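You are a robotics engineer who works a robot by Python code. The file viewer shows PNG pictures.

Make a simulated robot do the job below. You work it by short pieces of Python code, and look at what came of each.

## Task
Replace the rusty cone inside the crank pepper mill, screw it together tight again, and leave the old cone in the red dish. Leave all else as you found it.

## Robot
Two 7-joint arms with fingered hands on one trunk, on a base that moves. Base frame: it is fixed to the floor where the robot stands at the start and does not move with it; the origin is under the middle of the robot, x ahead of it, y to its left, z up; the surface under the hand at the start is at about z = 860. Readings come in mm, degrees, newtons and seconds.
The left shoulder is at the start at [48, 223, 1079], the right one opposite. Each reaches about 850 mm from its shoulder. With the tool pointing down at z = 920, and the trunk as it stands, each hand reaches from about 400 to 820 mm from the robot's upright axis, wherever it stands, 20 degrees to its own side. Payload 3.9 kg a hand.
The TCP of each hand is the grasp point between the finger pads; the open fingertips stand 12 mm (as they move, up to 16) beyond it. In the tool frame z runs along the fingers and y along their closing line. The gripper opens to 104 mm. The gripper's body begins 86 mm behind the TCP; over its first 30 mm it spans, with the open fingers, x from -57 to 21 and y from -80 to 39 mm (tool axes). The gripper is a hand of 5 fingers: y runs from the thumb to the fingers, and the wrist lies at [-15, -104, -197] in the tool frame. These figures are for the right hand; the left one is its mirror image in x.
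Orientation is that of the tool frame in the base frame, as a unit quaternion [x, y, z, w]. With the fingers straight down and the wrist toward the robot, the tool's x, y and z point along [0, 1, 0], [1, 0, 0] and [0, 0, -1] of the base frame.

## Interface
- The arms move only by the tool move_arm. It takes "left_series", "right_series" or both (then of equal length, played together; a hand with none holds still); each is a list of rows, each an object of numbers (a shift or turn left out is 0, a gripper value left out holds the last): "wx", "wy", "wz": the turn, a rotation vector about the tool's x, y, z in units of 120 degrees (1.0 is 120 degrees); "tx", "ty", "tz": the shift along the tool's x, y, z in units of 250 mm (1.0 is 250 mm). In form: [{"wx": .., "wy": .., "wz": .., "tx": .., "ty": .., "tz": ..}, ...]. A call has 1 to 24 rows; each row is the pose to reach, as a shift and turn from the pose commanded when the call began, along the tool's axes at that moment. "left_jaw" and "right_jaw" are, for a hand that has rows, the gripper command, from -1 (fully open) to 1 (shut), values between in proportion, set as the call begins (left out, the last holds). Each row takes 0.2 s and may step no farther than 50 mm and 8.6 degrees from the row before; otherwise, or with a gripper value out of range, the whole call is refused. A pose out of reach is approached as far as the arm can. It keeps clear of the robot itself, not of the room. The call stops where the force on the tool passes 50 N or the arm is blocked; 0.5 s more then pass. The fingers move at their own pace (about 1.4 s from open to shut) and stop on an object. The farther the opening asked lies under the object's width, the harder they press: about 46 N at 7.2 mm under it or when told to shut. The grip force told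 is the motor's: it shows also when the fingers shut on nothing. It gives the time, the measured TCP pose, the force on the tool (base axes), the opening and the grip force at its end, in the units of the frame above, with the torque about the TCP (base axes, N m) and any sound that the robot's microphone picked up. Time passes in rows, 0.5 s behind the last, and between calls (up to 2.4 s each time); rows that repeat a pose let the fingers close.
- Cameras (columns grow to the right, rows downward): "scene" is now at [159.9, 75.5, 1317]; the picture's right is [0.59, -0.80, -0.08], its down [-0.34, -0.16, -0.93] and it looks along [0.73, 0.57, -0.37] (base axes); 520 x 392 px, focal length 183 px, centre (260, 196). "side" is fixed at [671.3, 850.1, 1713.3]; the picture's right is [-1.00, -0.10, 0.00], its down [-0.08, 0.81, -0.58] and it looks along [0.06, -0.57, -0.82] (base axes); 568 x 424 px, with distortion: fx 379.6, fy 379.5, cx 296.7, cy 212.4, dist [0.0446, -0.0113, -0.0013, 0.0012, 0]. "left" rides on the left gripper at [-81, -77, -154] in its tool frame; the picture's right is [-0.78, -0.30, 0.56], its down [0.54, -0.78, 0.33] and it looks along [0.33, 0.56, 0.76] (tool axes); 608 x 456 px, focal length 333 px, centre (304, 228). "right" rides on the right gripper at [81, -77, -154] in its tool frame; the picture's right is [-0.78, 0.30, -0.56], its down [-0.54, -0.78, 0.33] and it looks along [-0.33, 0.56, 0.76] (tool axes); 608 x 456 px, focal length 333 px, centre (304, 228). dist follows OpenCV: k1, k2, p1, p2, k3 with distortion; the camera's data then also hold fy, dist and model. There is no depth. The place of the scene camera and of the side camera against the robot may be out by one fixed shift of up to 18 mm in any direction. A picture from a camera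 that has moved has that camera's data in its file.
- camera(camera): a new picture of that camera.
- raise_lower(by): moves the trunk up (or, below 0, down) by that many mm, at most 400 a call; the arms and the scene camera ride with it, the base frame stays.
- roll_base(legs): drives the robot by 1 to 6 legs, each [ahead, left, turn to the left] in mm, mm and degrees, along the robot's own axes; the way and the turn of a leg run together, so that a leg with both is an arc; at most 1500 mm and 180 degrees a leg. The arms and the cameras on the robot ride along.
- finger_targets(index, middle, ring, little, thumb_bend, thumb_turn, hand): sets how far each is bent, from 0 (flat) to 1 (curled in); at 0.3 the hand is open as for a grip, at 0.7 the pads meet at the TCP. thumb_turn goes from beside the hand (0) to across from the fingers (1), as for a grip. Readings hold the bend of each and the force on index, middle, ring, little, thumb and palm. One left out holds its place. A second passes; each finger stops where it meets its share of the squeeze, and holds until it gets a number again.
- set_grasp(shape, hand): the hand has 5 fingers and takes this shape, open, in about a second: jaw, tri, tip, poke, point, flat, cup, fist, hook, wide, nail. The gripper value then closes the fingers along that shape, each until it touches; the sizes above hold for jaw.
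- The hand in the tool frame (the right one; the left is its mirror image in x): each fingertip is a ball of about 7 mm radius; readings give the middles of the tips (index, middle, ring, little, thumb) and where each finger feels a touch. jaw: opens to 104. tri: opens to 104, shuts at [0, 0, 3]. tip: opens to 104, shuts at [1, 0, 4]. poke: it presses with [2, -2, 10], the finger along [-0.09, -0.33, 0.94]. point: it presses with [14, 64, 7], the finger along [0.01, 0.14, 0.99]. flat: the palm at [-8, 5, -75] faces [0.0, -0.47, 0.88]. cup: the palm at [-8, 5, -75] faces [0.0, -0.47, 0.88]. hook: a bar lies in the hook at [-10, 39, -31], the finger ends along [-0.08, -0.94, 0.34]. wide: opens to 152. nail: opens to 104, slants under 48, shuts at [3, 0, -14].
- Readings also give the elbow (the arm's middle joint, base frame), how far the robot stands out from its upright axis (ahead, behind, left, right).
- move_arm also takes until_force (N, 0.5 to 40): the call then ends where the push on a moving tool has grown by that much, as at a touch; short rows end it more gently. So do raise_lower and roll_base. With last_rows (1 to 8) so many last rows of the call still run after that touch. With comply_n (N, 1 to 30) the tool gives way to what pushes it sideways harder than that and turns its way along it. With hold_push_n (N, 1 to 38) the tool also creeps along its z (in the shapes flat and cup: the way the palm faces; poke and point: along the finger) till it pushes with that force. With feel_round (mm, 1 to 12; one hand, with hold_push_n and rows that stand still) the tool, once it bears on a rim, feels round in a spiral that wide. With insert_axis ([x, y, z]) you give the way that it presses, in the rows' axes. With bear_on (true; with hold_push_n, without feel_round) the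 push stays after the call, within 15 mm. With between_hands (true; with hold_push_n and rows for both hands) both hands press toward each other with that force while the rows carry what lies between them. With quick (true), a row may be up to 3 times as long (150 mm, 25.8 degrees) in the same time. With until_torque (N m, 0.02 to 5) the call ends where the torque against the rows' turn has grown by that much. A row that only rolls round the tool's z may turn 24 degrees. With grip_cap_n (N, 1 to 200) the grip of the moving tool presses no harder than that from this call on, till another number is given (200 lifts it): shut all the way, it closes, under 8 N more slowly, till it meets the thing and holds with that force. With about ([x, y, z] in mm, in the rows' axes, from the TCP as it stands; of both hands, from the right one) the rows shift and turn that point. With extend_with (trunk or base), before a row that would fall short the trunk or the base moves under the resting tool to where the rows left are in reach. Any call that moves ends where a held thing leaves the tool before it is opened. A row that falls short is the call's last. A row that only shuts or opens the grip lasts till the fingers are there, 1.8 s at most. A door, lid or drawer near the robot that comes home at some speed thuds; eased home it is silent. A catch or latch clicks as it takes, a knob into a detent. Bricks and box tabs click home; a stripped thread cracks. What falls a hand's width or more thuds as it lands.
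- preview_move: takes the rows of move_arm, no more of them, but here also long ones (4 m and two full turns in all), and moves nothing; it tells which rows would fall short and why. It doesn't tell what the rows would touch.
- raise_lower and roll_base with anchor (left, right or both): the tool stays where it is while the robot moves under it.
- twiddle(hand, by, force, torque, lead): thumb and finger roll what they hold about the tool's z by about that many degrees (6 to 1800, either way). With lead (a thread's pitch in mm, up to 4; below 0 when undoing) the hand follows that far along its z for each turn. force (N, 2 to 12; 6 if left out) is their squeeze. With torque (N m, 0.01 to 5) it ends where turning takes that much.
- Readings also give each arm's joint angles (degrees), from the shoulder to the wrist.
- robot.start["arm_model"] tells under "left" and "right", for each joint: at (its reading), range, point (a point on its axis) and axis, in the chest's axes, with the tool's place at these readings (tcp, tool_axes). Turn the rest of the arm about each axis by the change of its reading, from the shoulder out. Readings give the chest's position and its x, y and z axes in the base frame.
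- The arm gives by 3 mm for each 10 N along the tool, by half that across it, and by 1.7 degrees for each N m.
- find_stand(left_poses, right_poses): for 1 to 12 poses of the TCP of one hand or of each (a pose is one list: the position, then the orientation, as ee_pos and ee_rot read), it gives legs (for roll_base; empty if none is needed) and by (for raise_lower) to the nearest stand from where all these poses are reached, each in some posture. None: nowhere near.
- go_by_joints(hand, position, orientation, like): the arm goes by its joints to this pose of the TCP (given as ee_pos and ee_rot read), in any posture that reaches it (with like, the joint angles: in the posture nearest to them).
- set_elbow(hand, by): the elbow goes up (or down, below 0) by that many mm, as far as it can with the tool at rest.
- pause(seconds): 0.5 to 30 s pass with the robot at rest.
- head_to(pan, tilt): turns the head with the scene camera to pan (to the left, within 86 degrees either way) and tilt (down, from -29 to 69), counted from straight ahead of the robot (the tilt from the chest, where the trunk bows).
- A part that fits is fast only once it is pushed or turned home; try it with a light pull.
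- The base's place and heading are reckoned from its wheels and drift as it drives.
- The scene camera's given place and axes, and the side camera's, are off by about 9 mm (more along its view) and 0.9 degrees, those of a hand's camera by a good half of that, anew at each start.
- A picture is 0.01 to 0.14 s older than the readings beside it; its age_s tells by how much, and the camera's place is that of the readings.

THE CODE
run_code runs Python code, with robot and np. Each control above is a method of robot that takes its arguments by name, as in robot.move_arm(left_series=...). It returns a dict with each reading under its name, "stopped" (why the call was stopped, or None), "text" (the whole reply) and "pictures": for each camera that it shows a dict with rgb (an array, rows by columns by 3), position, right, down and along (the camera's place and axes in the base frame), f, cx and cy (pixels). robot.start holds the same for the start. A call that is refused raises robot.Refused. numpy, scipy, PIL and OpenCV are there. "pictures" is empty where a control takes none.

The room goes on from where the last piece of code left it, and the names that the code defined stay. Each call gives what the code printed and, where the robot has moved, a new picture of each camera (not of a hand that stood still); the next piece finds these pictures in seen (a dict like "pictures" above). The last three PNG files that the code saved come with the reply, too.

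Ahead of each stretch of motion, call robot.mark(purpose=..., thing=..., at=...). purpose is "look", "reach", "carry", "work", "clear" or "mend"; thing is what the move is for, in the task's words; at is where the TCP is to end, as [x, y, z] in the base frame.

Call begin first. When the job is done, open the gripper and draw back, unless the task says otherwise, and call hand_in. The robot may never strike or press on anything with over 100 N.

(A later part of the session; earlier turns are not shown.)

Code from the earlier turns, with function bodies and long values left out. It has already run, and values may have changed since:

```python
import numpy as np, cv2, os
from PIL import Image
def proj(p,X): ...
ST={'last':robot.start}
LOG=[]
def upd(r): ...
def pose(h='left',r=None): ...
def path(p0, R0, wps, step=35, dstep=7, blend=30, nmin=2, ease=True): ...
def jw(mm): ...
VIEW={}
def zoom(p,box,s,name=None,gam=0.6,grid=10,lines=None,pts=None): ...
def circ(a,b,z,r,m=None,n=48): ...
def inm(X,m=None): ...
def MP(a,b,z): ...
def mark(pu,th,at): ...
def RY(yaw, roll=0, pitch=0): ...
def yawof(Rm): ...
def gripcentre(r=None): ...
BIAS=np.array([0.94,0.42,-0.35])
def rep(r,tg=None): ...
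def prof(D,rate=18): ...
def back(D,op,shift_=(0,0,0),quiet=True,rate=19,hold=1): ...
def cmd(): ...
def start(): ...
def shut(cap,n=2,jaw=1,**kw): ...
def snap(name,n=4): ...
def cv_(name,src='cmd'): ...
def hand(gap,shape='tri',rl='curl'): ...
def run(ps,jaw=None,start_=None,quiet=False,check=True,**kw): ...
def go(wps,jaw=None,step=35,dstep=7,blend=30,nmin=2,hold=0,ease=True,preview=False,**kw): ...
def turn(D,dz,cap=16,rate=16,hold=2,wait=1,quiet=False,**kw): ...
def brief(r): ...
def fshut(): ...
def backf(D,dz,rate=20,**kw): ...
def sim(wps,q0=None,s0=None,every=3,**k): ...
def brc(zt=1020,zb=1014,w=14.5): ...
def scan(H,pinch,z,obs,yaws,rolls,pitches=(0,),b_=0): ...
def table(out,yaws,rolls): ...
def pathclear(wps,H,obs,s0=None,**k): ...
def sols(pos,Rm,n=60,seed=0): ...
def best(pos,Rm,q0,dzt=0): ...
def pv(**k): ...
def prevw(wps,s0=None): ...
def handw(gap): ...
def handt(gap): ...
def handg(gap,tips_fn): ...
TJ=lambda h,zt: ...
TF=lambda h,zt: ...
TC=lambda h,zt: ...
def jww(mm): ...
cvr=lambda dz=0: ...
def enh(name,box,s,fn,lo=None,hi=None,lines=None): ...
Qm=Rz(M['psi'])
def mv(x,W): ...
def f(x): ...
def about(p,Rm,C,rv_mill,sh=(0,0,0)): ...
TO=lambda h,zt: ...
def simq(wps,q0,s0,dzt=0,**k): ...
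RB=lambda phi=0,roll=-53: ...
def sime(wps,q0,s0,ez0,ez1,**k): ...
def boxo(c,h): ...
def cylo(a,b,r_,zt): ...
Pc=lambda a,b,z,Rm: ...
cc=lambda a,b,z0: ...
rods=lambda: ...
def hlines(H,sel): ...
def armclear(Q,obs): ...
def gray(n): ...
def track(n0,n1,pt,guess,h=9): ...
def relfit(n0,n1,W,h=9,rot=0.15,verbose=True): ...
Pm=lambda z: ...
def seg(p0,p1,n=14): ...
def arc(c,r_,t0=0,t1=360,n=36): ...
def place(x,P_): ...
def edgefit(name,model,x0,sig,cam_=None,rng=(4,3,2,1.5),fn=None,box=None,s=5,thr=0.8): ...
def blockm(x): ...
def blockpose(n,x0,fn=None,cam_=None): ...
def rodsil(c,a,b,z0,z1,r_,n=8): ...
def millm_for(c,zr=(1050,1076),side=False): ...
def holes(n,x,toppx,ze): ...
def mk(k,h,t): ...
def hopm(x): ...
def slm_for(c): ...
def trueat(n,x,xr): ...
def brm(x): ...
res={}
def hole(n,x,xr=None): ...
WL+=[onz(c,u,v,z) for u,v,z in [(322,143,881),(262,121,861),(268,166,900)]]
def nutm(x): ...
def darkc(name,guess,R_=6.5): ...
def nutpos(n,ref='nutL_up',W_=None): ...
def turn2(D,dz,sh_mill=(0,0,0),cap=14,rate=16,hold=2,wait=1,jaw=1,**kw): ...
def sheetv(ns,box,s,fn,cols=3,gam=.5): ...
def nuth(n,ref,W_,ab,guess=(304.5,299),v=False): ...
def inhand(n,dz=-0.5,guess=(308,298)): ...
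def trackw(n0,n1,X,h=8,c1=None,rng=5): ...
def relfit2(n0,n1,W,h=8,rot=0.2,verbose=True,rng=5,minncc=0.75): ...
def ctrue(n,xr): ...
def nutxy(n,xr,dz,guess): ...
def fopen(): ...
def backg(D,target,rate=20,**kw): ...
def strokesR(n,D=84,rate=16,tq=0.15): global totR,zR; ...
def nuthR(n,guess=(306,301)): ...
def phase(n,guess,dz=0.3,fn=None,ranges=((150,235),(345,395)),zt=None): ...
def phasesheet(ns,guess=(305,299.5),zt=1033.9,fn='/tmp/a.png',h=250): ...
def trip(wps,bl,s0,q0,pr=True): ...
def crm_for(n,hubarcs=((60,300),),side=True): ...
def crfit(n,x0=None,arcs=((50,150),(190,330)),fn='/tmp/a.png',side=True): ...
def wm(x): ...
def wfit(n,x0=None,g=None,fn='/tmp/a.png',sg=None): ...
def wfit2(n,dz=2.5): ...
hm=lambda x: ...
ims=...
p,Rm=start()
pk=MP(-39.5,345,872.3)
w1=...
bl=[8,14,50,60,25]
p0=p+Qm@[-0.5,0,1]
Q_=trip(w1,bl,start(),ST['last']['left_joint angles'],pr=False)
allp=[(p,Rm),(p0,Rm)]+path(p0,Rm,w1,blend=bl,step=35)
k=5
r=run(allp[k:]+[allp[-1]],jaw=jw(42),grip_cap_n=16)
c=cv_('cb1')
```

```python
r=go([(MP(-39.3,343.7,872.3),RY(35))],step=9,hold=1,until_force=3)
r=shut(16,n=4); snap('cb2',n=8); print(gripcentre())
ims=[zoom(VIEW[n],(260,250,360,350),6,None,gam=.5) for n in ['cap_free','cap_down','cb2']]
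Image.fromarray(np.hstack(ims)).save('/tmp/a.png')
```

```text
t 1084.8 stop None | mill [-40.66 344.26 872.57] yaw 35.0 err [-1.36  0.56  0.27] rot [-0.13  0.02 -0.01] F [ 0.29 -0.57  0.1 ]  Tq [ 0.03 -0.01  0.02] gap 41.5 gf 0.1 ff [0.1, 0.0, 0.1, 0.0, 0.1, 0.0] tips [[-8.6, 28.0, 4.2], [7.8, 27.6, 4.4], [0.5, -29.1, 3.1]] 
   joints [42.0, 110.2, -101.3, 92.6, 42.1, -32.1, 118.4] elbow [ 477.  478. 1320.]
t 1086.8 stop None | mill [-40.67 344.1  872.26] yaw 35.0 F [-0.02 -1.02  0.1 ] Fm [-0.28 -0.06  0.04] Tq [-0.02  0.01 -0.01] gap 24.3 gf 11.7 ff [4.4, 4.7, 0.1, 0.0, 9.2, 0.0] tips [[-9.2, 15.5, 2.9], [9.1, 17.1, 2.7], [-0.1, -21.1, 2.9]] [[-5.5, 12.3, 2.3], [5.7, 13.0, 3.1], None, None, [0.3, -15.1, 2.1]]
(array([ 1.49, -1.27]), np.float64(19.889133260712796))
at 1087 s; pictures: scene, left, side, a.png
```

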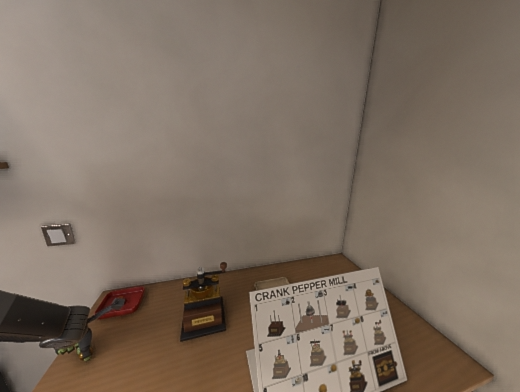

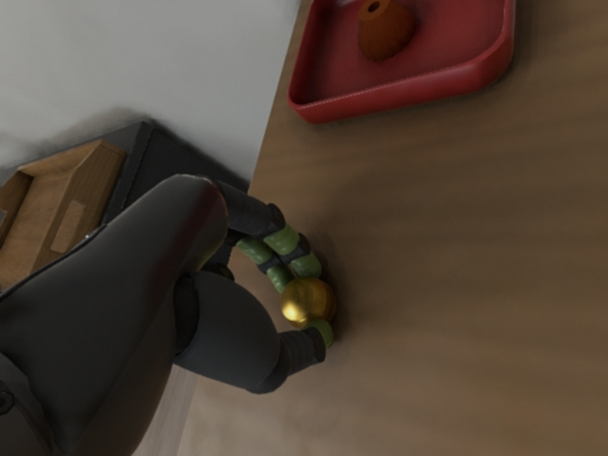

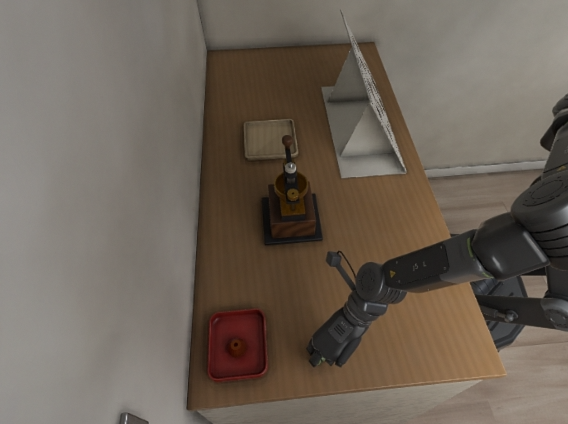

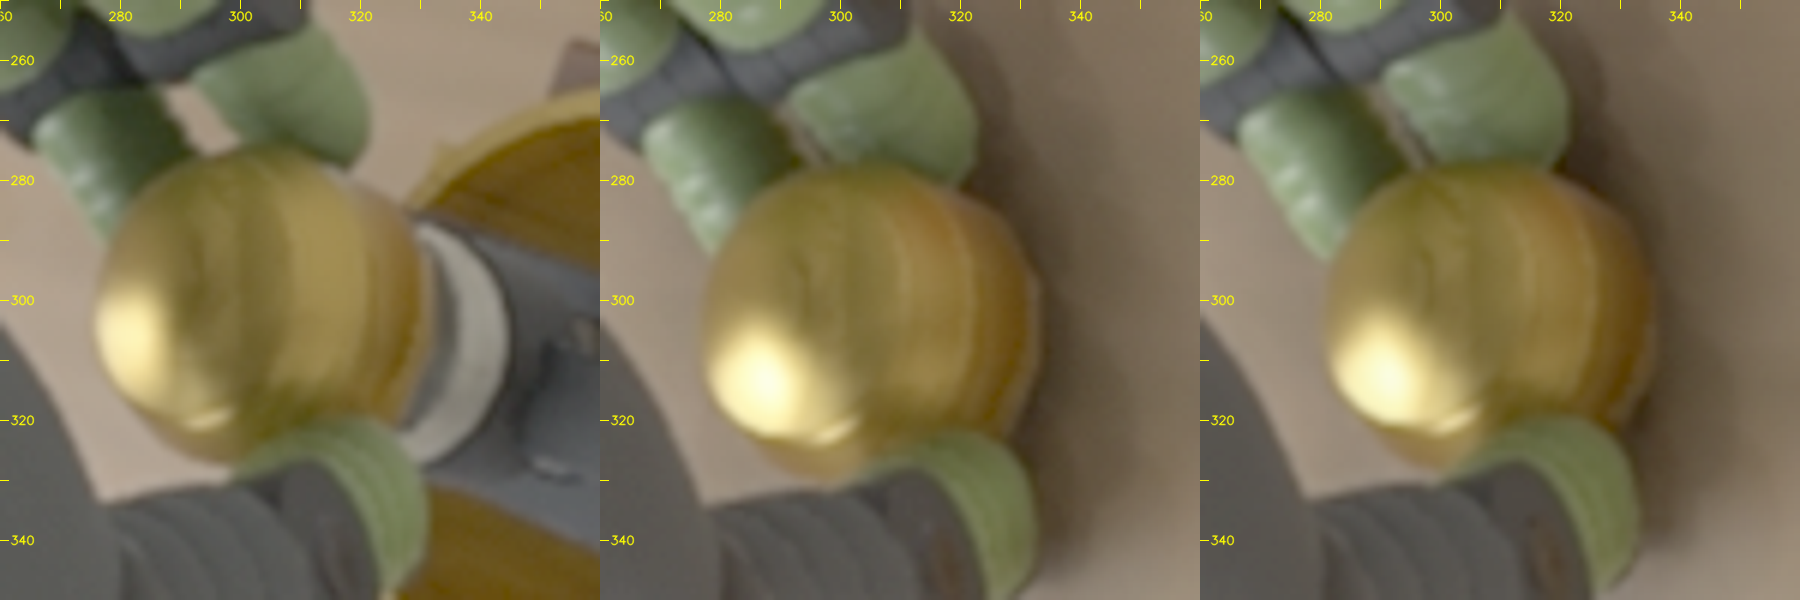

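```python
from scipy.spatial import ConvexHull
def capm_for(n,sectors=((0,360),),N=72):
    c=cv_(n)
    def m(x):
        r0,h1,r1,h2,r2,h3=x[6:12]
        prof_=[(r0,0),(r0,h1),(r1,h2),((r1+r2)/2+0.6,(h2+h3)/2+.5),(r2,h3)]
        P_=np.vstack([arc((0,0,z),r_,n=121) for r_,z in prof_]); q=proj(c,place(x,P_))
        out=[]
        for a0,a1 in sectors:
            th=np.radians(np.arange(a0,a1+.1,360/N)); D=np.stack([np.cos(th),np.sin(th)],1); S=q@D.T
            w=np.exp((S-S.max(0))/0.12); w/=w.sum(0); out.append(w.T@P_)
        return out
    return m
x,sd,rms=edgefit('cb1',capm_for('cb1'),[-39.2,343.3,862.8,0,0,0,14.6,8,11.5,16,6,21.5],[3,3,.05,.05,.05,.01,.5,1.5,1.5,2,2,2],rng=(3,2,1.5),fn='/tmp/a.png',box=(280,260,390,360),s=7); print(x.round(2),sd.round(2),rms); gK=list(x[6:])
def kfit(n,dz=11.8,fn='/tmp/b.png',sg=(2,2,.02,.3,.3),sect=((-50,40),(120,190))):
    t,Rt=VIEW[n]['cmd'] if 'cmd' in VIEW[n] else (cv_(n)['t'],cv_(n)['R'])
    x,sd,rms=edgefit(n,capm_for(n,sect),list(inm(t+Rt@[0,-.5,dz]))+[0,0,0]+gK,list(sg)+[.01]*7,rng=(3,2,1.5),fn=fn,box=(260,250,370,350),s=7)
    print(n,x[:5].round(2),sd[:5].round(2),round(rms,2),'in-hand',(Rt.T@(place(x,np.zeros((1,3)))[0]-t)).round(2)); res[n]=x; return x
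x=kfit('cb2'); kfit('cap_free',dz=7,fn='/tmp/c.png',sg=(.3,.3,3,1,1))
p,Rm=start(); tg=MP(-0.3,0,1100)
for yw in (45,40):
    wb=[(p+[0,0,50],Rm),(MP(-30,270,1020),RY(33)),(MP(-8,80,1120),RY(30)),(tg+[0,0,19],RY(yw-6)),(tg,RY(yw))]
    bl=[25,60,30,12]
    Q3=trip(wb,bl,start(),ST['last']['left_joint angles'],pr=False); print(Q3[-1,:11].round(0))
    Q4=simq([(MP(0,0,1086),RY(yw)),(MP(0,0,1086),RY(-35)),(MP(0,0,1086),RY(-115))],Q3[-1,:7],wb[-1],blend=1); print(Q4[::4,:11].round(0),Q4[-1,:11].round(0))
```

```text
[-40.09 341.61 862.8   -0.    -0.01   0.    14.47  10.18  12.08  15.97
   6.63  22.62] [0.05 0.13 0.05 0.05 0.05 0.01 0.09 0.59 0.74 1.46 1.16 1.8 ] 0.2889808167021719
cb2 [-40.51 344.17 860.9   -0.04  -0.12] [0.1  0.09 0.02 0.3  0.33] 0.2 in-hand [ 0.93 -1.01 11.8 ]
cap_free [  -0.39   -3.92 1081.85   -0.29   -4.12] [0.16 0.47 0.73 1.03 1.36] 0.37 in-hand [-2.39 -3.02  3.69]
j2 max 122.0 j6 range -115.0 -32.0 err 0.0 17
[  74.   74.  -61.   91.   48. -115.  101.    0.  575.  342. 1229.]
[[  72.   75.  -62.   92.   49. -113.  102.    0.  574.  344. 1226.]
 [  70.   84.  -62.  100.   52.  -96.   84.    0.  555.  390. 1240.]
 [  69.   92.  -63.  102.   61.  -75.   59.    0.  532.  427. 1255.]
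 [  69.   96.  -65.   98.   78.  -59.   25.    0.  518.  445. 1264.]
 [  70.   95.  -66.   87.  102.  -59.  -17.    0.  523.  439. 1260.]
 [  72.   88.  -65.   72.  116.  -73.  -53.    0.  544.  409. 1248.]
 [  76.   78.  -63.   56.  117.  -93.  -79.    0.  569.  359. 1237.]] [  77.   77.  -63.   54.  116.  -95.  -81.    0.  571.  354. 1237.]
j2 max 122.0 j6 range -115.0 -32.0 err 0.0 17
[  62.   74.  -46.   93.   44. -115.   95.    0.  572.  345. 1211.]
[[  60.   74.  -46.   94.   45. -113.   96.    0.  571.  348. 1209.]
 [  55.   85.  -46.  101.   52.  -93.   78.    0.  551.  397. 1235.]
 [  53.   94.  -49.  102.   64.  -70.   53.    0.  527.  433. 1264.]
 [  54.   97.  -52.   96.   85.  -55.   16.    0.  516.  446. 1275.]
 [  57.   94.  -53.   84.  108.  -60.  -27.    0.  526.  435. 1263.]
 [  61.   85.  -50.   68.  115.  -80.  -59.    0.  551.  397. 1238.]
 [  68.   75.  -49.   54.  111.  -98.  -80.    0.  572.  350. 1225.]] [  68.   75.  -49.   54.  111.  -98.  -80.    0.  572.  350. 1225.]
at 1087 s; pictures: scene, side, a.png, b.png, c.png
```

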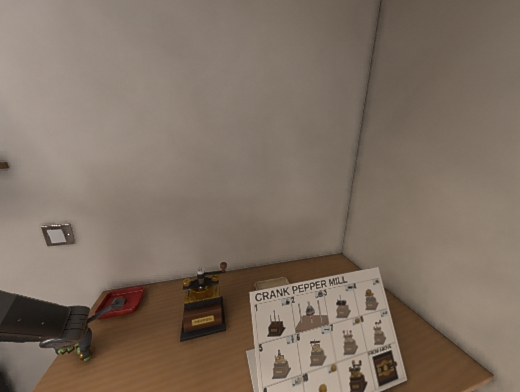

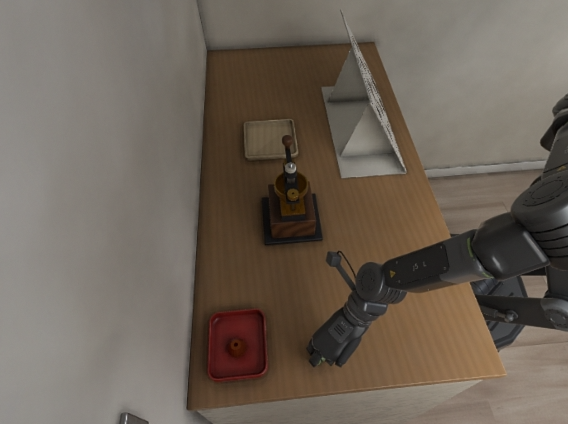

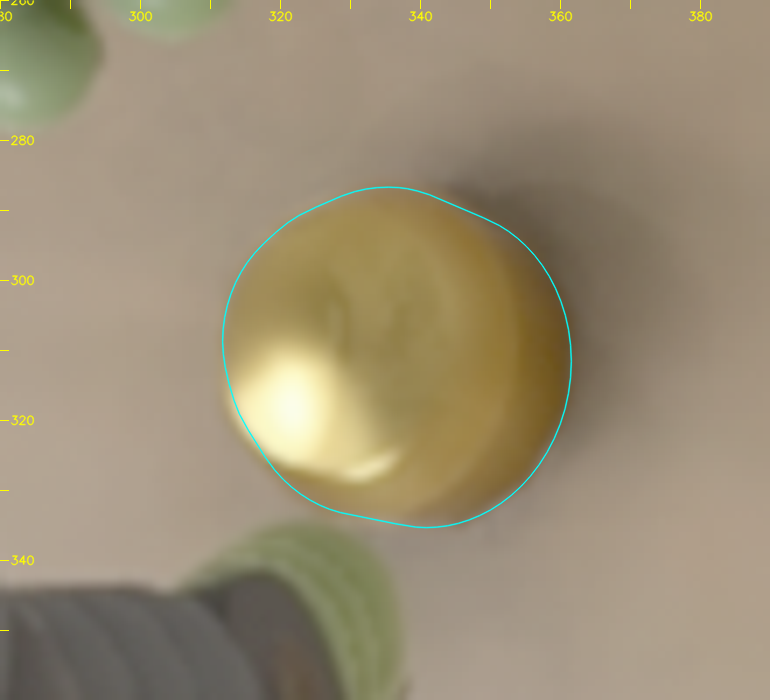

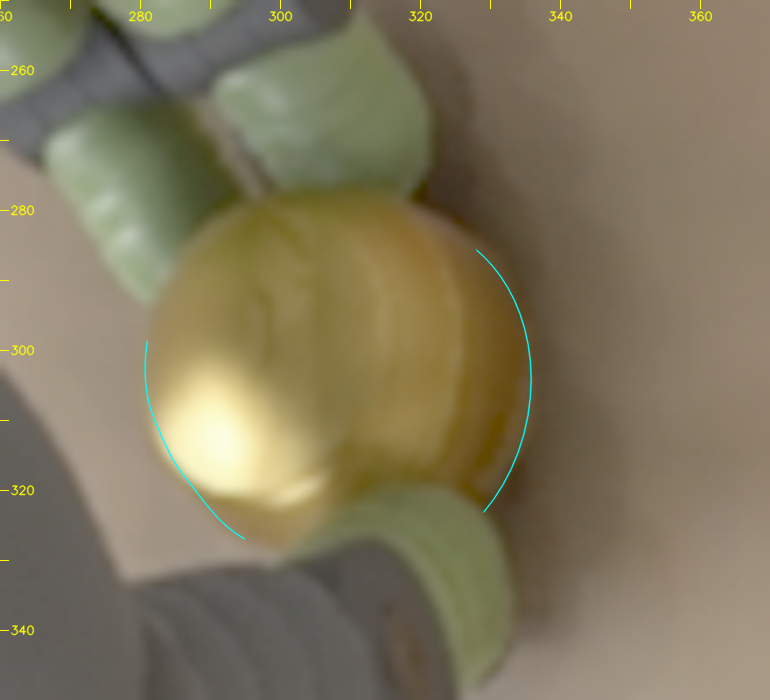

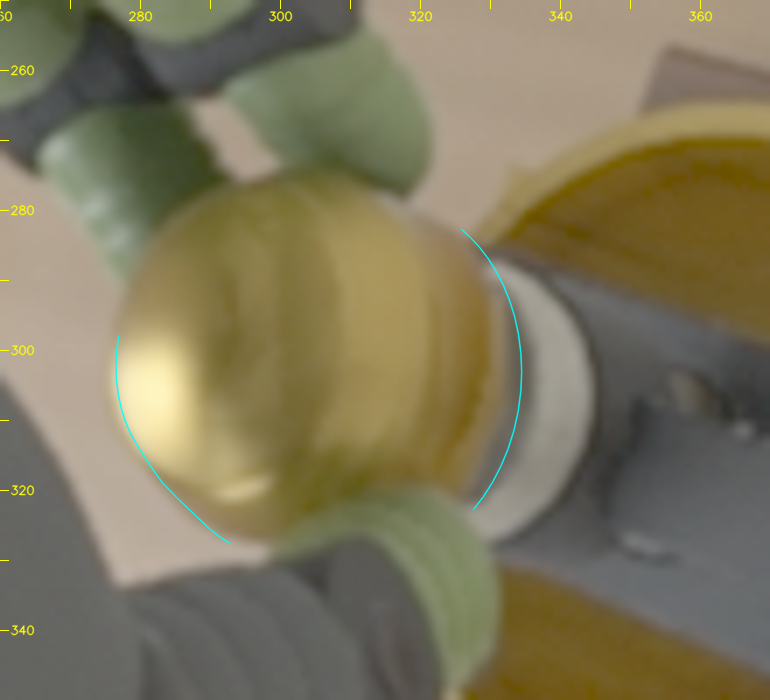

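```python
offK=np.array([0.93,-1.0,0]); p,Rm=start(); tg=MP(0,-0.2,1099.5)-RY(35)@offK
wb=[(p+[0,0,50],Rm),(MP(-30,270,1020),RY(28)),(MP(-8,80,1118),RY(20)),(tg+[0,0,18],RY(27)),(tg,RY(35))]
bl=[25,60,30,12]
_=pathclear(wb,np.vstack([hand(22),[[0,0,0,14,4]]]),['rod','bowl','box','sheet','dish'],blend=bl)
Q3=trip(wb,bl,start(),ST['last']['left_joint angles'],pr=False); print(Q3[-1,:11].round(0))
mark('carry','cap nut',MP(0,0,1087))
r=go(wb,blend=bl,step=33,hold=2); snap('cb3',n=8)
xk=kfit('cb3',fn='/tmp/b.png')
ya=35
wsm=lambda x:[arc((0,0,0),11.95,ya-170,ya+10,24),arc((0,0,-9.1),11.95,ya-160,ya-60,14)]
for z0 in (1069,1070,1071):
    xh,sd,rms=edgefit('cb3',wsm,[0,0,z0,0,0,0],[2,2,.02,.1,.1,.01],rng=(4,3,2,1.5),fn='/tmp/a.png',box=(290,265,390,350),s=8); print(xh.round(2),round(rms,2),'need',(xh[:2]-xk[:2]).round(2))
xr=relfit2('nutL_up','cb3',[WL[i] for i in (1,2,4,5,6,7,8,10,11)],rng=6); print(trueat('cb3',xk,xr).round(2))
```

```text
min clear ((6.0, 'rod', 'thumb'), array([   1.,   -0., 1100.]))
j2 max 124.0 j6 range -82.0 -32.0 err 0.0 17
[ -26.  120.   10.   95.   79.  -79.  108.    0.  544.  337. 1390.]
t 1092.1 stop None | mill [   0.57   -1.38 1098.7 ] yaw 34.8 err [-0.78 -0.99 -0.8 ] rot [ 0.03 -0.02 -0.23] F [ 0.1  -0.02 -1.1 ] Fm [-0.19 -0.1  -1.01] Tq [ 0.01 -0.02  0.02] gap 21.7 gf 16.5 ff [7.6, 7.4, 0.0, 0.0, 13.7, 0.1] tips [[-7.8, 15.6, 4.3], [9.1, 17.1, 2.7], [-0.4, -20.6, 2.0]] [[-7.1, 12.3, 3.2], [8.0, 13.0, 3.0], None, None, [-0.4, -15.2, 2.1]]
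   joints [-26.6, 115.9, 14.6, 95.8, 75.5, -83.4, 107.6] elbow [ 552.  347. 1370.]
cb3 [   0.59    0.56 1087.9    -0.18   -0.17] [0.1  0.09 0.02 0.37 0.36] 0.27 in-hand [ 1.14  0.02 11.8 ]
[   0.94    0.88 1069.     -0.02    0.02   -0.  ] 0.28 need [0.35 0.32]
[   0.86    0.37 1070.     -0.01    0.03   -0.  ] 0.27 need [ 0.26 -0.19]
[   0.68   -0.21 1071.     -0.      0.01    0.  ] 0.19 need [ 0.09 -0.77]
ncc [0.58, 0.45, 0.81, 0.99, 0.93, 0.85, 0.66, 0.97, 0.91]
res [-8.5  4.5  0.7 -0.   0.8 -0.2 -1.7 -0.   0.8 -1.3 -0.5  0.6]
cb3 true vs cmd (rel nutL_up ) [ 1.32  0.26 -1.46 -0.04  0.22  0.34] sd [0.76 1.27 2.57 0.19 0.2  0.15]
[   1.86    0.81 1086.44]
at 1092 s; pictures: scene, left, side, b.png, a.png
```

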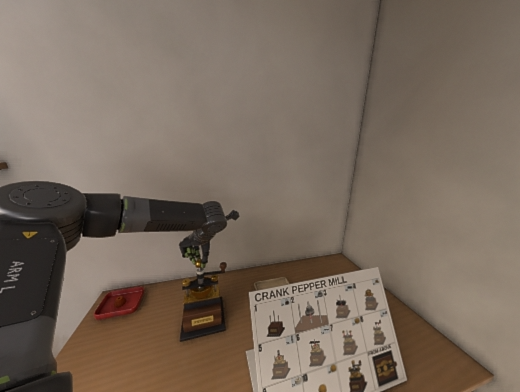

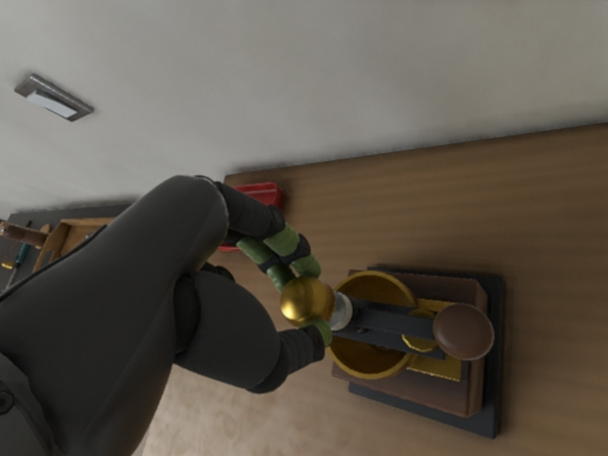

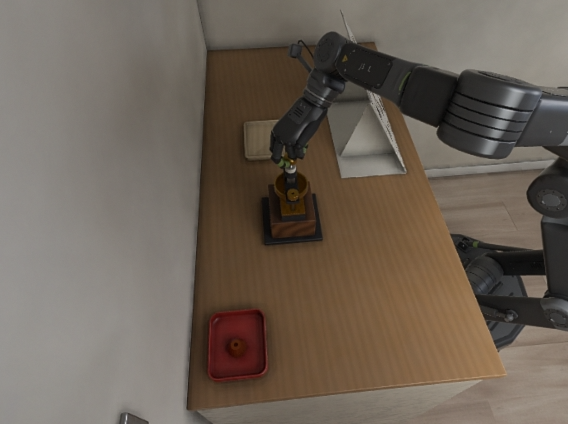

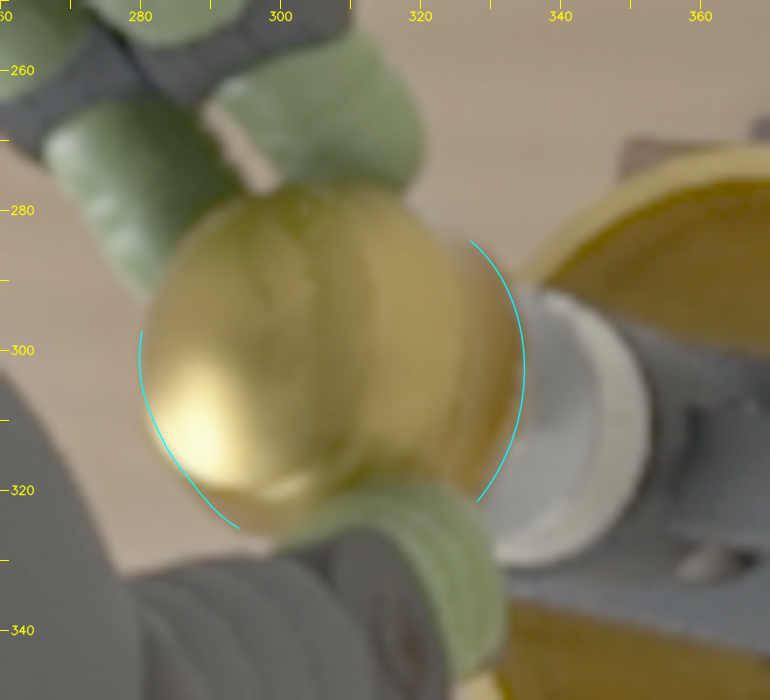

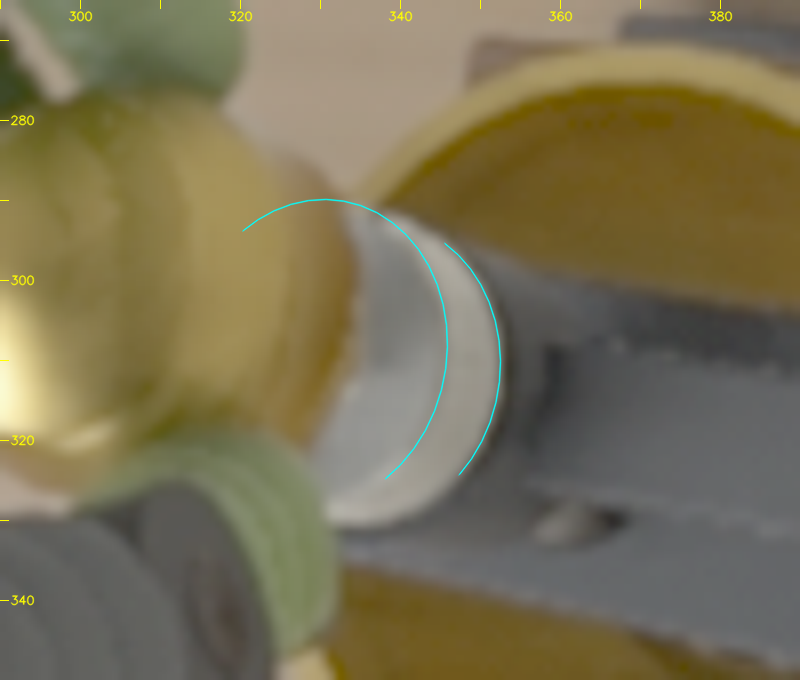

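```python
q0=ST['last']['left_joint angles']
Q4=simq([(MP(0,0,1087),RY(35)),(MP(0,0,1086),RY(-35)),(MP(0,0,1086),RY(-115)),(MP(0,0,1086),RY(-35)),(MP(0,0,1086),RY(45)),(MP(0,0,1086),RY(65))],q0,start(),blend=1); print(Q4[::4,:11].round(0),Q4[-1,:11].round(0))
p,Rm=start(); sh=np.array([0.15,-0.6,0])
ps=[(p+Qm@(sh*.8+[0,0,-1.5]),Rm)]+[(p+Qm@(sh+[0,0,-h]),Rm) for h in (3.5,5.5,7,8.5,10,11.5,13,14,15)]
r=run(ps,until_force=3); snap('cb4',n=8); print(inm(start()[0]))
xk=kfit('cb4',fn='/tmp/b.png')
ims=[zoom(VIEW[n],(260,250,380,350),6,None,gam=.5) for n in ['cap_free','cb4']]
Image.fromarray(np.hstack(ims)).save('/tmp/a.png')
```

```text
[[ -28.  115.   14.   96.   75.  -82.  108.    0.  551.  347. 1367.]
 [  -9.  103.    4.  102.   65.  -74.   82.    0.  538.  403. 1322.]
 [  14.  106.  -22.  101.   76.  -53.   51.    0.  516.  429. 1334.]
 [  25.  103.  -32.   93.  100.  -46.    4.    0.  513.  440. 1316.]
 [  32.   94.  -30.   80.  115.  -62.  -38.    0.  531.  427. 1268.]
 [  48.   78.  -26.   63.  107.  -91.  -65.    0.  560.  374. 1210.]
 [  47.   79.  -27.   64.  108.  -89.  -64.    0.  559.  379. 1213.]
 [  36.   94.  -34.   81.  113.  -61.  -35.    0.  530.  429. 1269.]
 [  31.  102.  -35.   94.   96.  -48.    7.    0.  514.  442. 1305.]
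 [  26.   99.  -28.  101.   70.  -61.   50.    0.  521.  435. 1297.]
 [  33.   83.  -22.  102.   51.  -92.   73.    0.  548.  401. 1221.]
 [  48.   71.  -30.   95.   39. -115.   90.    0.  568.  344. 1185.]
 [  99.   71.  -95.   83.   61. -115.  121.    0.  583.  319. 1265.]] [ 101.   70.  -98.   82.   63. -115.  123.    0.  583.  315. 1270.]
t 1094.8 stop stopped in row 10 (left hand): the force on the tool changed by as much as was asked; the commanded pose now lies on the row's line, as far along as the tool got | mill [   0.66   -0.71 1086.  ] yaw 34.8 err [-0.72  0.26  1.3 ] rot [ 0.11 -0.05 -0.19] F [-0.99  0.62  0.7 ]  Tq [ 0.02 -0.02  0.04] gap 21.5 gf 16.2 ff [7.7, 7.2, 0.0, 0.0, 14.4, 0.0] tips [[-8.7, 14.7, 3.3], [9.1, 17.1, 2.7], [0.0, -20.0, 2.8]] [[-7.1, 11.5, 3.5], [6.9, 12.6, 3.1], None, None, [0.1, -15.4, 1.2]]
   > stopped in row 10 (left hand): the force on the tool changed by as much as was asked; the commanded pose now lies on the row's line, as far along as the tool got
   joints [-28.0, 115.5, 14.4, 96.1, 74.7, -82.3, 108.8] elbow [ 553.  346. 1370.]
[   1.43   -1.09 1085.7 ]
cb4 [  -0.32   -1.39 1073.9    -0.13   -0.13] [0.12 0.12 0.02 0.34 0.34] 0.43 in-hand [ 0.76 -1.61 11.8 ]
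at 1095 s; pictures: scene, left, side, b.png, a.png
```

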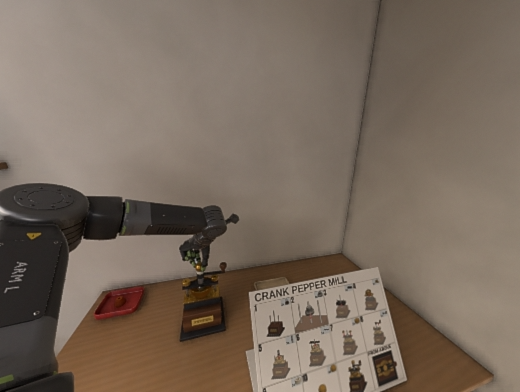

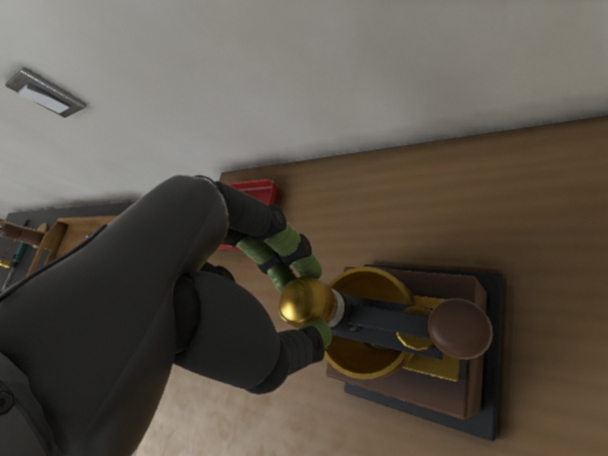

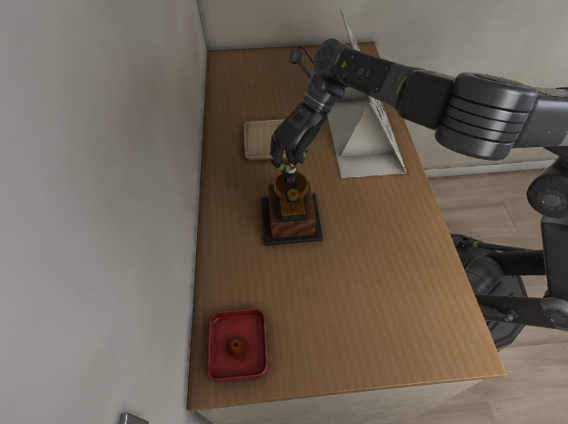

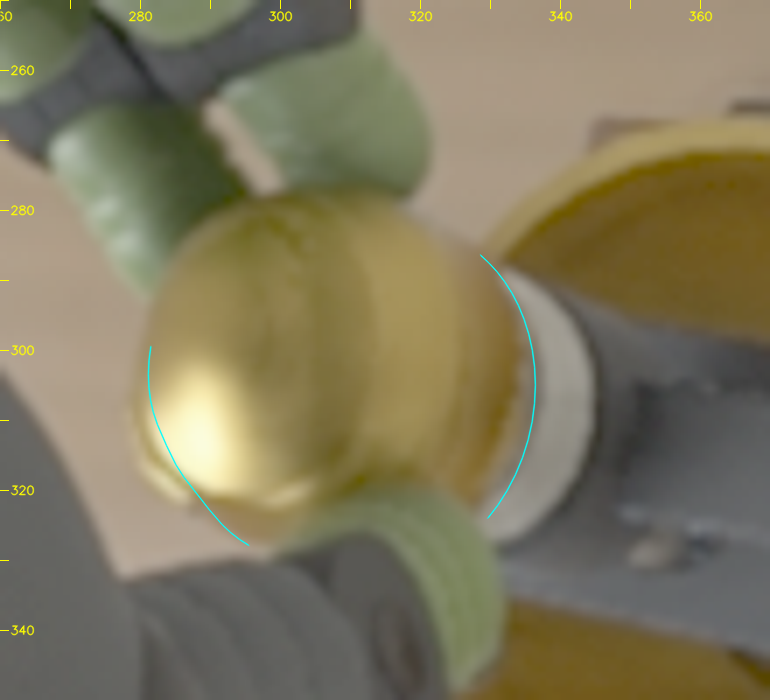

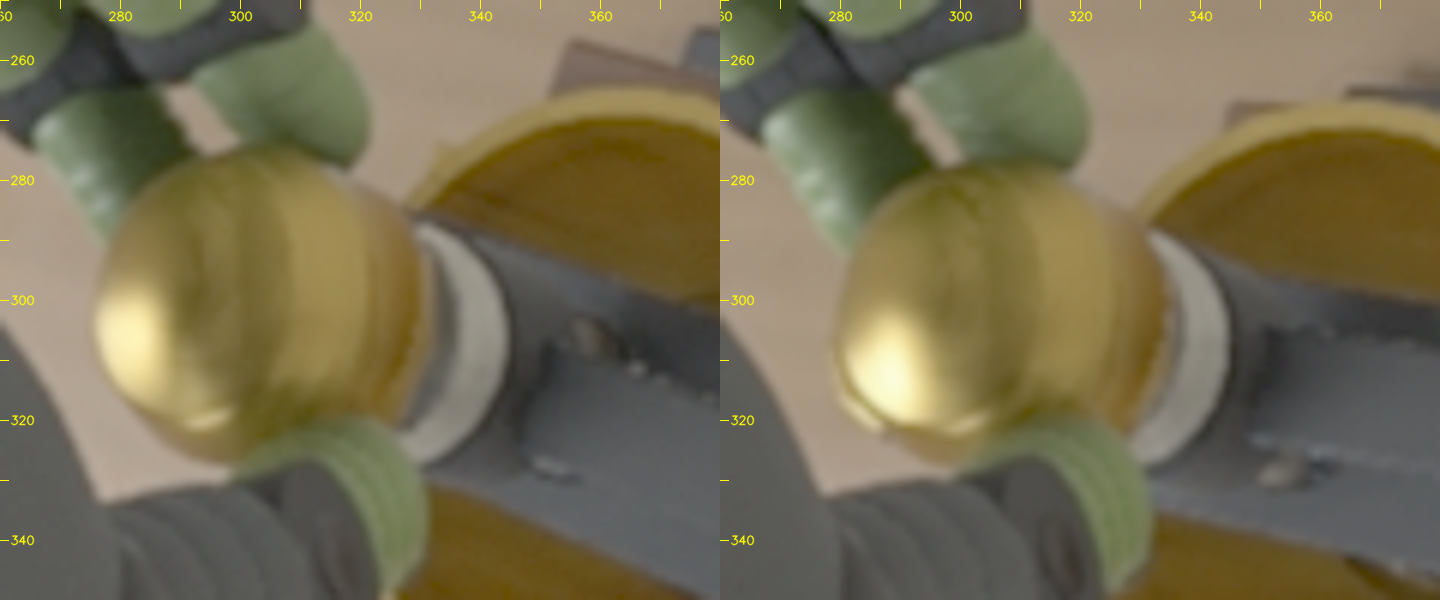

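```python
p,Rm=start(); C=p+Rm@np.array([1.0,-0.6,0]); sh=np.array([-0.3,0.2,-0.3])
ps=[(p+Qm@sh,Rm)]+[about(p,Rm,C,(0,0,-150*f_),sh+[0,0,-0.52*f_]) for f_ in prof(150,14)]; ps+=[ps[-1]]*2
mark('work','cap nut',MP(0,0,1080.5))
try: r=run(ps,until_torque=0.15)
except robot.Refused as ex:
    print(ex); ps=[(p+Qm@sh,Rm)]+[about(p,Rm,C,(0,0,-150*f_),sh+[0,0,-0.52*f_]) for f_ in prof(150,8)]; ps+=[ps[-1]]*2; r=run(ps,until_torque=0.15)
brief(r); totK=150; snap('cb5',n=8); print(inm(start()[0]),yawof(start()[1]))
zoom(VIEW['cb5'],(250,230,400,360),6,'/tmp/a.png',gam=.5);
print([n for n in VIEW if n.startswith('cap')],[ (n,round(yawof(cv_(n)['R']))) for n in VIEW if n.startswith('cap') and 'R' in cv_(n)])
```

```text
t 1098.0 stop None | mill [  -1.59   -1.09 1085.62] yaw -115.5 err [-0.5  -0.55  0.74] rot [-0.31  0.27 -0.52] F [1.65 2.41 0.6 ] Fm [1.87 3.22 0.42] Tq [0.   0.   0.01] gap 21.5 gf 16.4 ff [6.6, 7.1, 0.0, 0.1, 15.4, 0.0] tips [[-8.7, 14.7, 3.3], [8.5, 16.0, 3.1], [-0.8, -20.7, 3.1]] [[-7.0, 11.4, 3.2], [5.7, 12.6, 3.1], None, None, [-0.7, -15.6, 2.5]]
   joints [55.1, 71.4, -25.7, 55.9, 101.4, -103.2, -77.4] elbow [ 575.  339. 1199.]
t 1098.0 None [  -1.7   -1.  1085.9] yaw -115.5 Fm [1.9 3.2 0.4] Tz 0.01 gap 21.5 ff [6.6, 7.1, 0.0, 0.1, 15.4, 0.0] elb 1199 j6 -103.2 []
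[  -1.32   -0.59 1084.7 ] -114.9987147325066
['cap1', 'cap2', 'cap3', 'cap4', 'cap5', 'cap6', 'cap7', 'cap8', 'cap9', 'capb0', 'capb1', 'capc0', 'capd0', 'capd1', 'capd2', 'capd3', 'cape0', 'cape1', 'cap_free', 'cap_up', 'cap_pre', 'cap_down', 'cap_parked'] [('cap1', -1), ('cap2', 0), ('cap3', 90), ('cap4', 50), ('cap5', -91), ('cap6', -90), ('cap7', 30), ('cap8', -90), ('cap9', 30), ('capb0', -90), ('capb1', -90), ('capc0', -115), ('capd0', -115), ('capd1', -115), ('capd2', -115), ('capd3', -115), ('cape0', -115), ('cape1', -115), ('cap_free', 45), ('cap_up', 45), ('cap_pre', 35), ('cap_down', 35), ('cap_parked', 35)]
at 1098 s; pictures: scene, left, side, a.png
```

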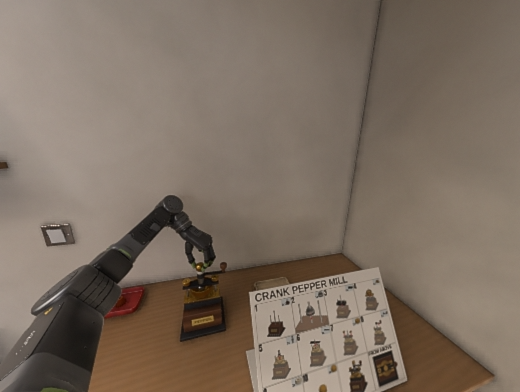

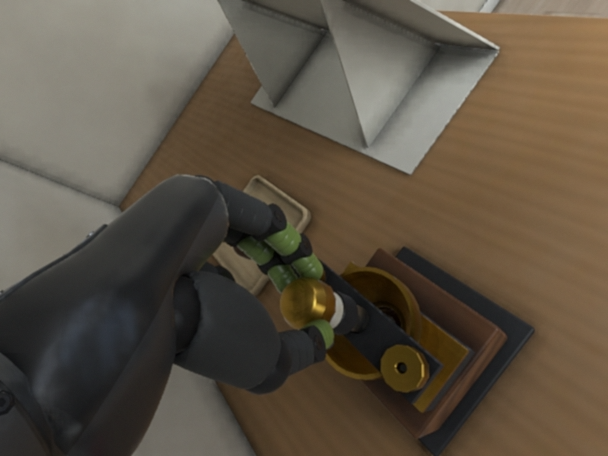

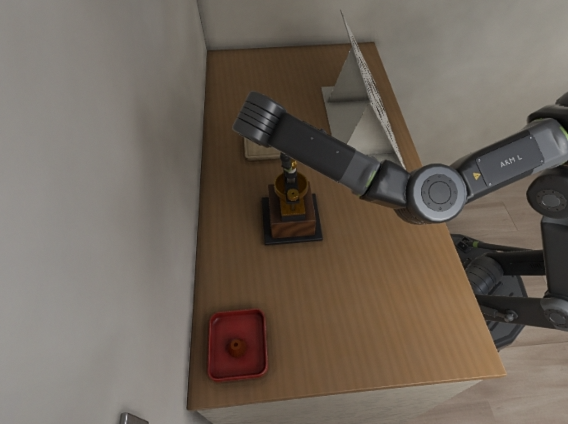

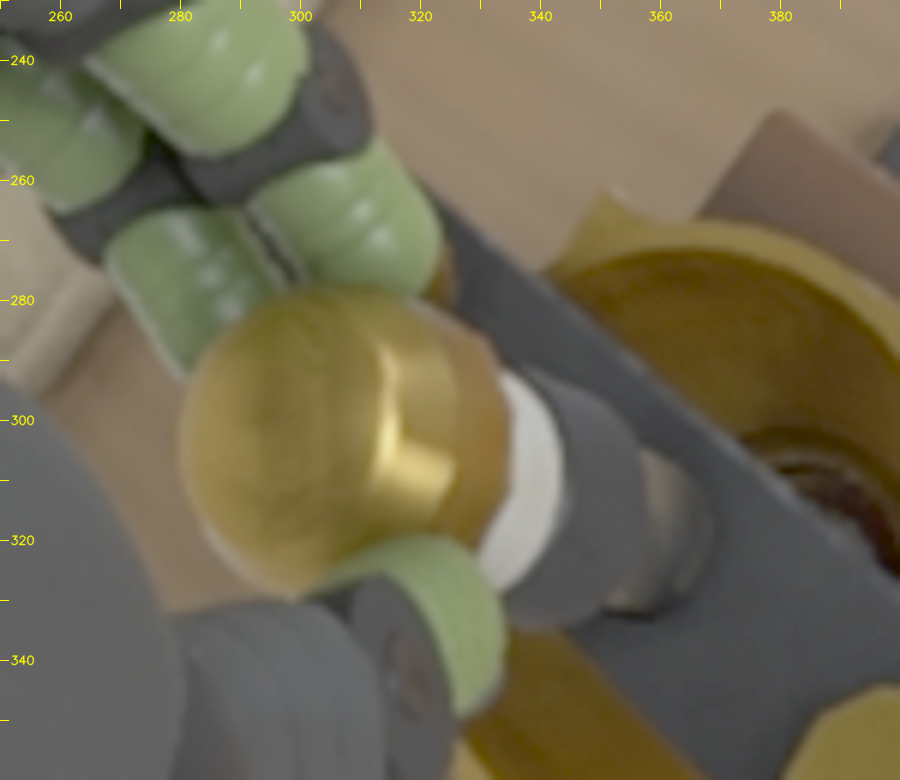

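```python
zK=1084.0
def strokesK(n,rate=16,tq=0.15,cap=16,y1=35,y0=-115):
    global totK,zK
    for k in range(n):
        p,Rm=start(); sh=Rm.T@(MP(0,0.2,zK)-p)
        if abs(sh[2])<0.6: sh[2]=0
        r=back(y1-yawof(Rm),38,shift_=sh)
        if r['stopped']: print('back stopped',r['stopped']); return r
        ya=yawof(start()[1]); D=ya-y0
        r=turn(-D,-D/360*1.25,cap=cap,rate=rate,until_torque=tq); d=ya-yawof(start()[1]); totK+=d; zK=max(zK-d/360*1.25,1079.7)
        if r['stopped']: return r
    return r
r=strokesK(4); snap('cb6',n=8); print(totK,zK,inm(start()[0]),r['left_joint angles'])
ims=[zoom(VIEW[n],(270,260,380,345),5.5,None,gam=.5).copy() for n in ['capc0','capd2','cape1','cb5','cb6','cap5']]
Image.fromarray(np.vstack([np.hstack(ims[:3]),np.hstack(ims[3:])])).save('/tmp/a.png')
```

```text
t 1105.9 None [  -1.1   -0.7 1083.4] yaw -114.9 Fm [-1.2  0.4  0.3] Tz 0.01 gap 19.2 ff [6.8, 4.9, 0.0, 0.0, 10.2, 0.0] elb 1197 j6 -102.8 []
t 1113.2 None [   0.9   -0.2 1083.9] yaw -115.1 Fm [-0.2 -2.5  0.2] Tz 0.05 gap 21.9 ff [7.8, 9.1, 0.1, 0.0, 12.9, 0.0] elb 1198 j6 -103.1 []
t 1120.4 None [   1.    -0.4 1083.6] yaw -115.3 Fm [-1.2  2.1 -0. ] Tz 0.01 gap 20.8 ff [8.2, 6.5, 0.0, 0.1, 14.9, 0.0] elb 1195 j6 -104.2 []
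t 1127.9 None [   0.2   -0.3 1082.8] yaw -115.2 Fm [-0.2 -0.1  0.3] Tz 0.03 gap 19.3 ff [7.2, 6.2, 0.0, 0.1, 10.6, 0.0] elb 1195 j6 -103.6 []
749.981545857139 1081.9167307435514 [   0.18    0.21 1081.7 ] [51.9, 70.5, -21.0, 55.7, 99.2, -103.6, -77.8]
at 1128 s; pictures: scene, left, side, a.png
```

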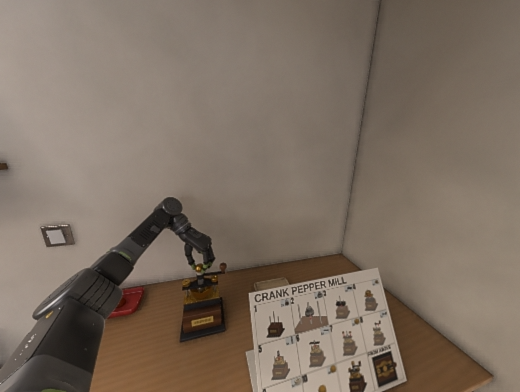

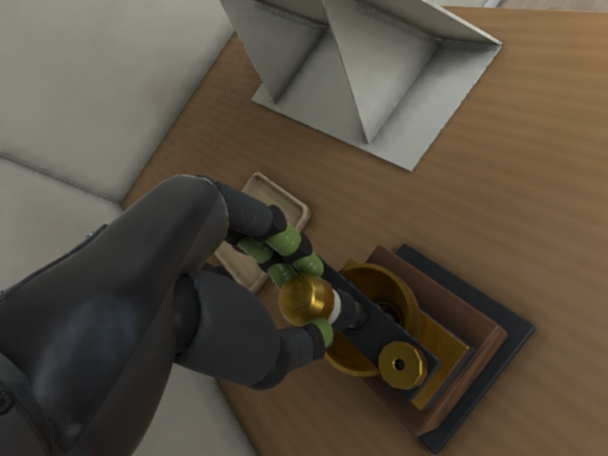

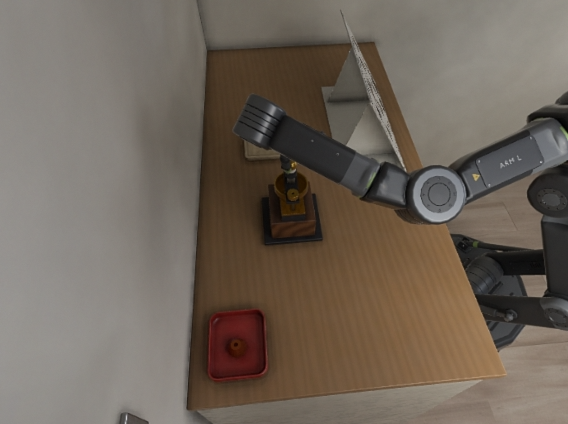

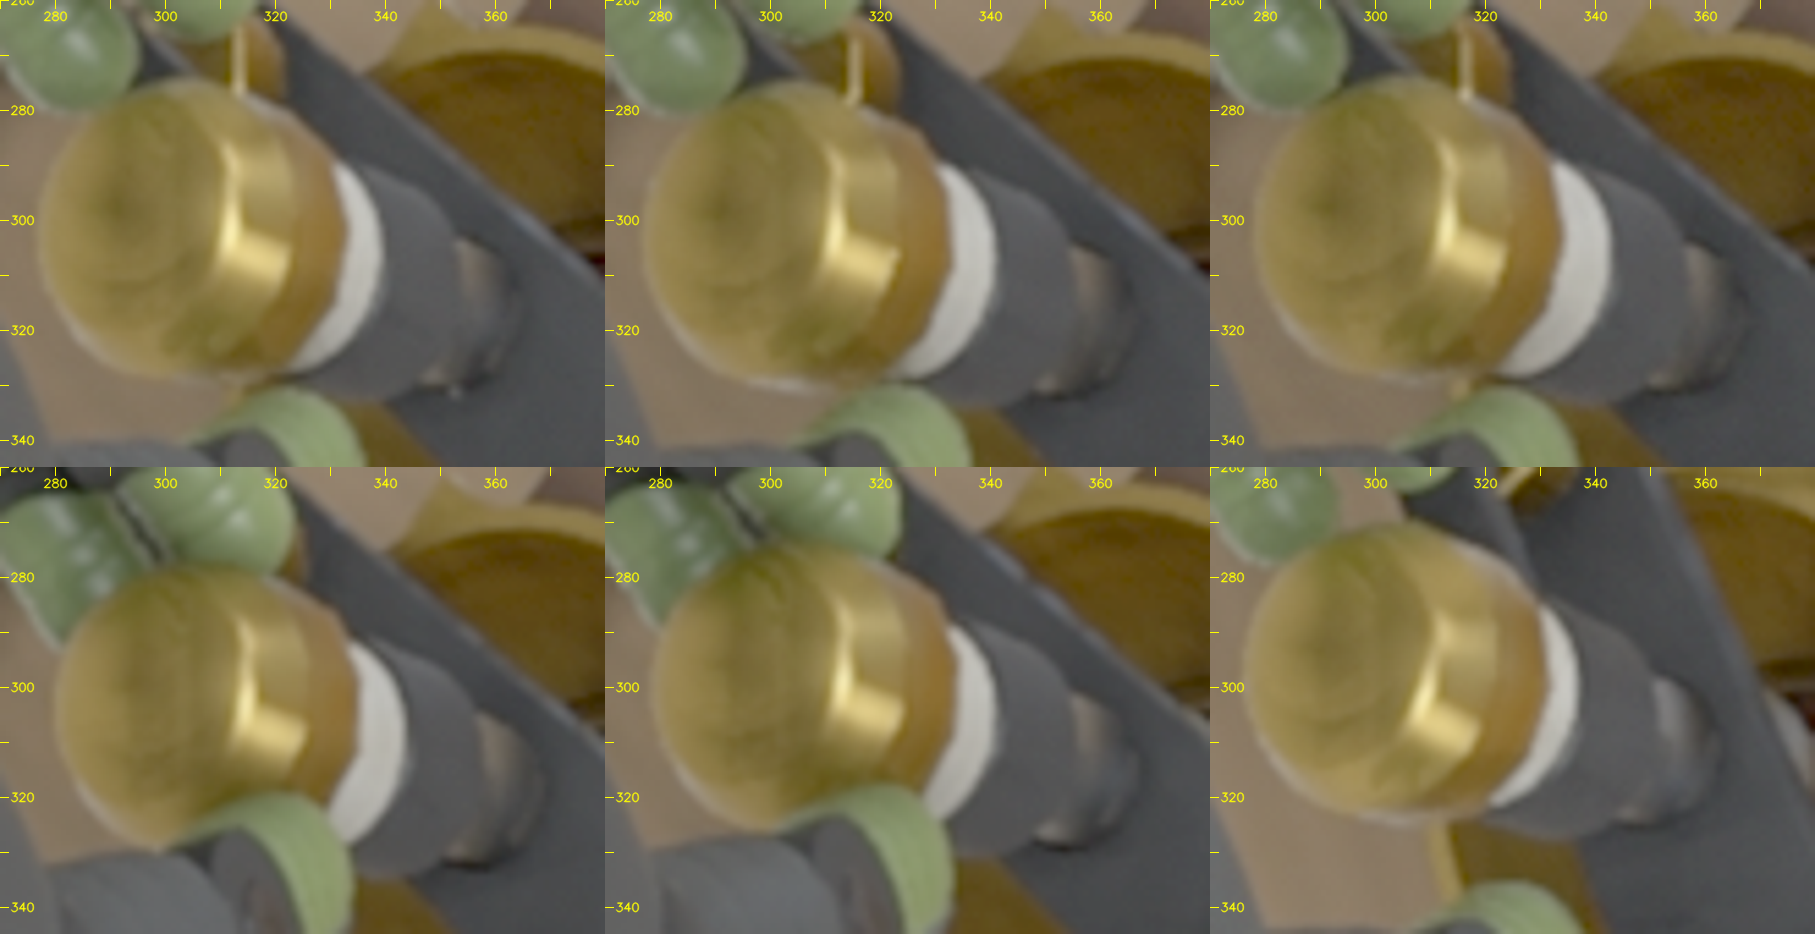

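```python
r=strokesK(4,rate=14); snap('cb7',n=8); print(totK,zK,inm(start()[0]),yawof(start()[1]),r['left_joint angles'])
ims=[zoom(VIEW[n],(270,260,380,345),5.5,None,gam=.5).copy() for n in ['cb6','cb7','cap5']]
Image.fromarray(np.hstack(ims)).save('/tmp/a.png')
```

```text
t 1135.1 None [  -0.6    0.3 1081.2] yaw -115.3 Fm [-0.7  2.6  0.1] Tz 0.05 gap 20.3 ff [6.9, 8.0, 0.0, 0.0, 14.7, 0.0] elb 1193 j6 -103.9 []
t 1143.1 None [   0.8   -0.8 1081.4] yaw -115.1 Fm [-0.5  1.4 -0.1] Tz 0.04 gap 20.6 ff [6.7, 6.4, 0.0, 0.0, 12.2, 0.0] elb 1190 j6 -104.4 []
t 1150.4 None [  -0.     1.7 1080. ] yaw -115.3 Fm [-1.7  1.3  0. ] Tz 0.03 gap 21.2 ff [8.0, 7.8, 0.0, 0.0, 14.9, 0.0] elb 1194 j6 -103.5 []
t 1157.8 None [   0.3    0.2 1079.6] yaw -115.2 Fm [0.8 0.3 0.1] Tz 0.02 gap 20.6 ff [8.4, 8.5, 0.1, 0.0, 15.0, 0.0] elb 1195 j6 -104.1 []
1349.9347292002396 1079.8335599680547 [  -0.03    0.2  1079.7 ] -114.99329785150186 [52.3, 70.3, -20.9, 55.6, 98.9, -104.1, -77.7]
at 1158 s; pictures: scene, side, a.png
```

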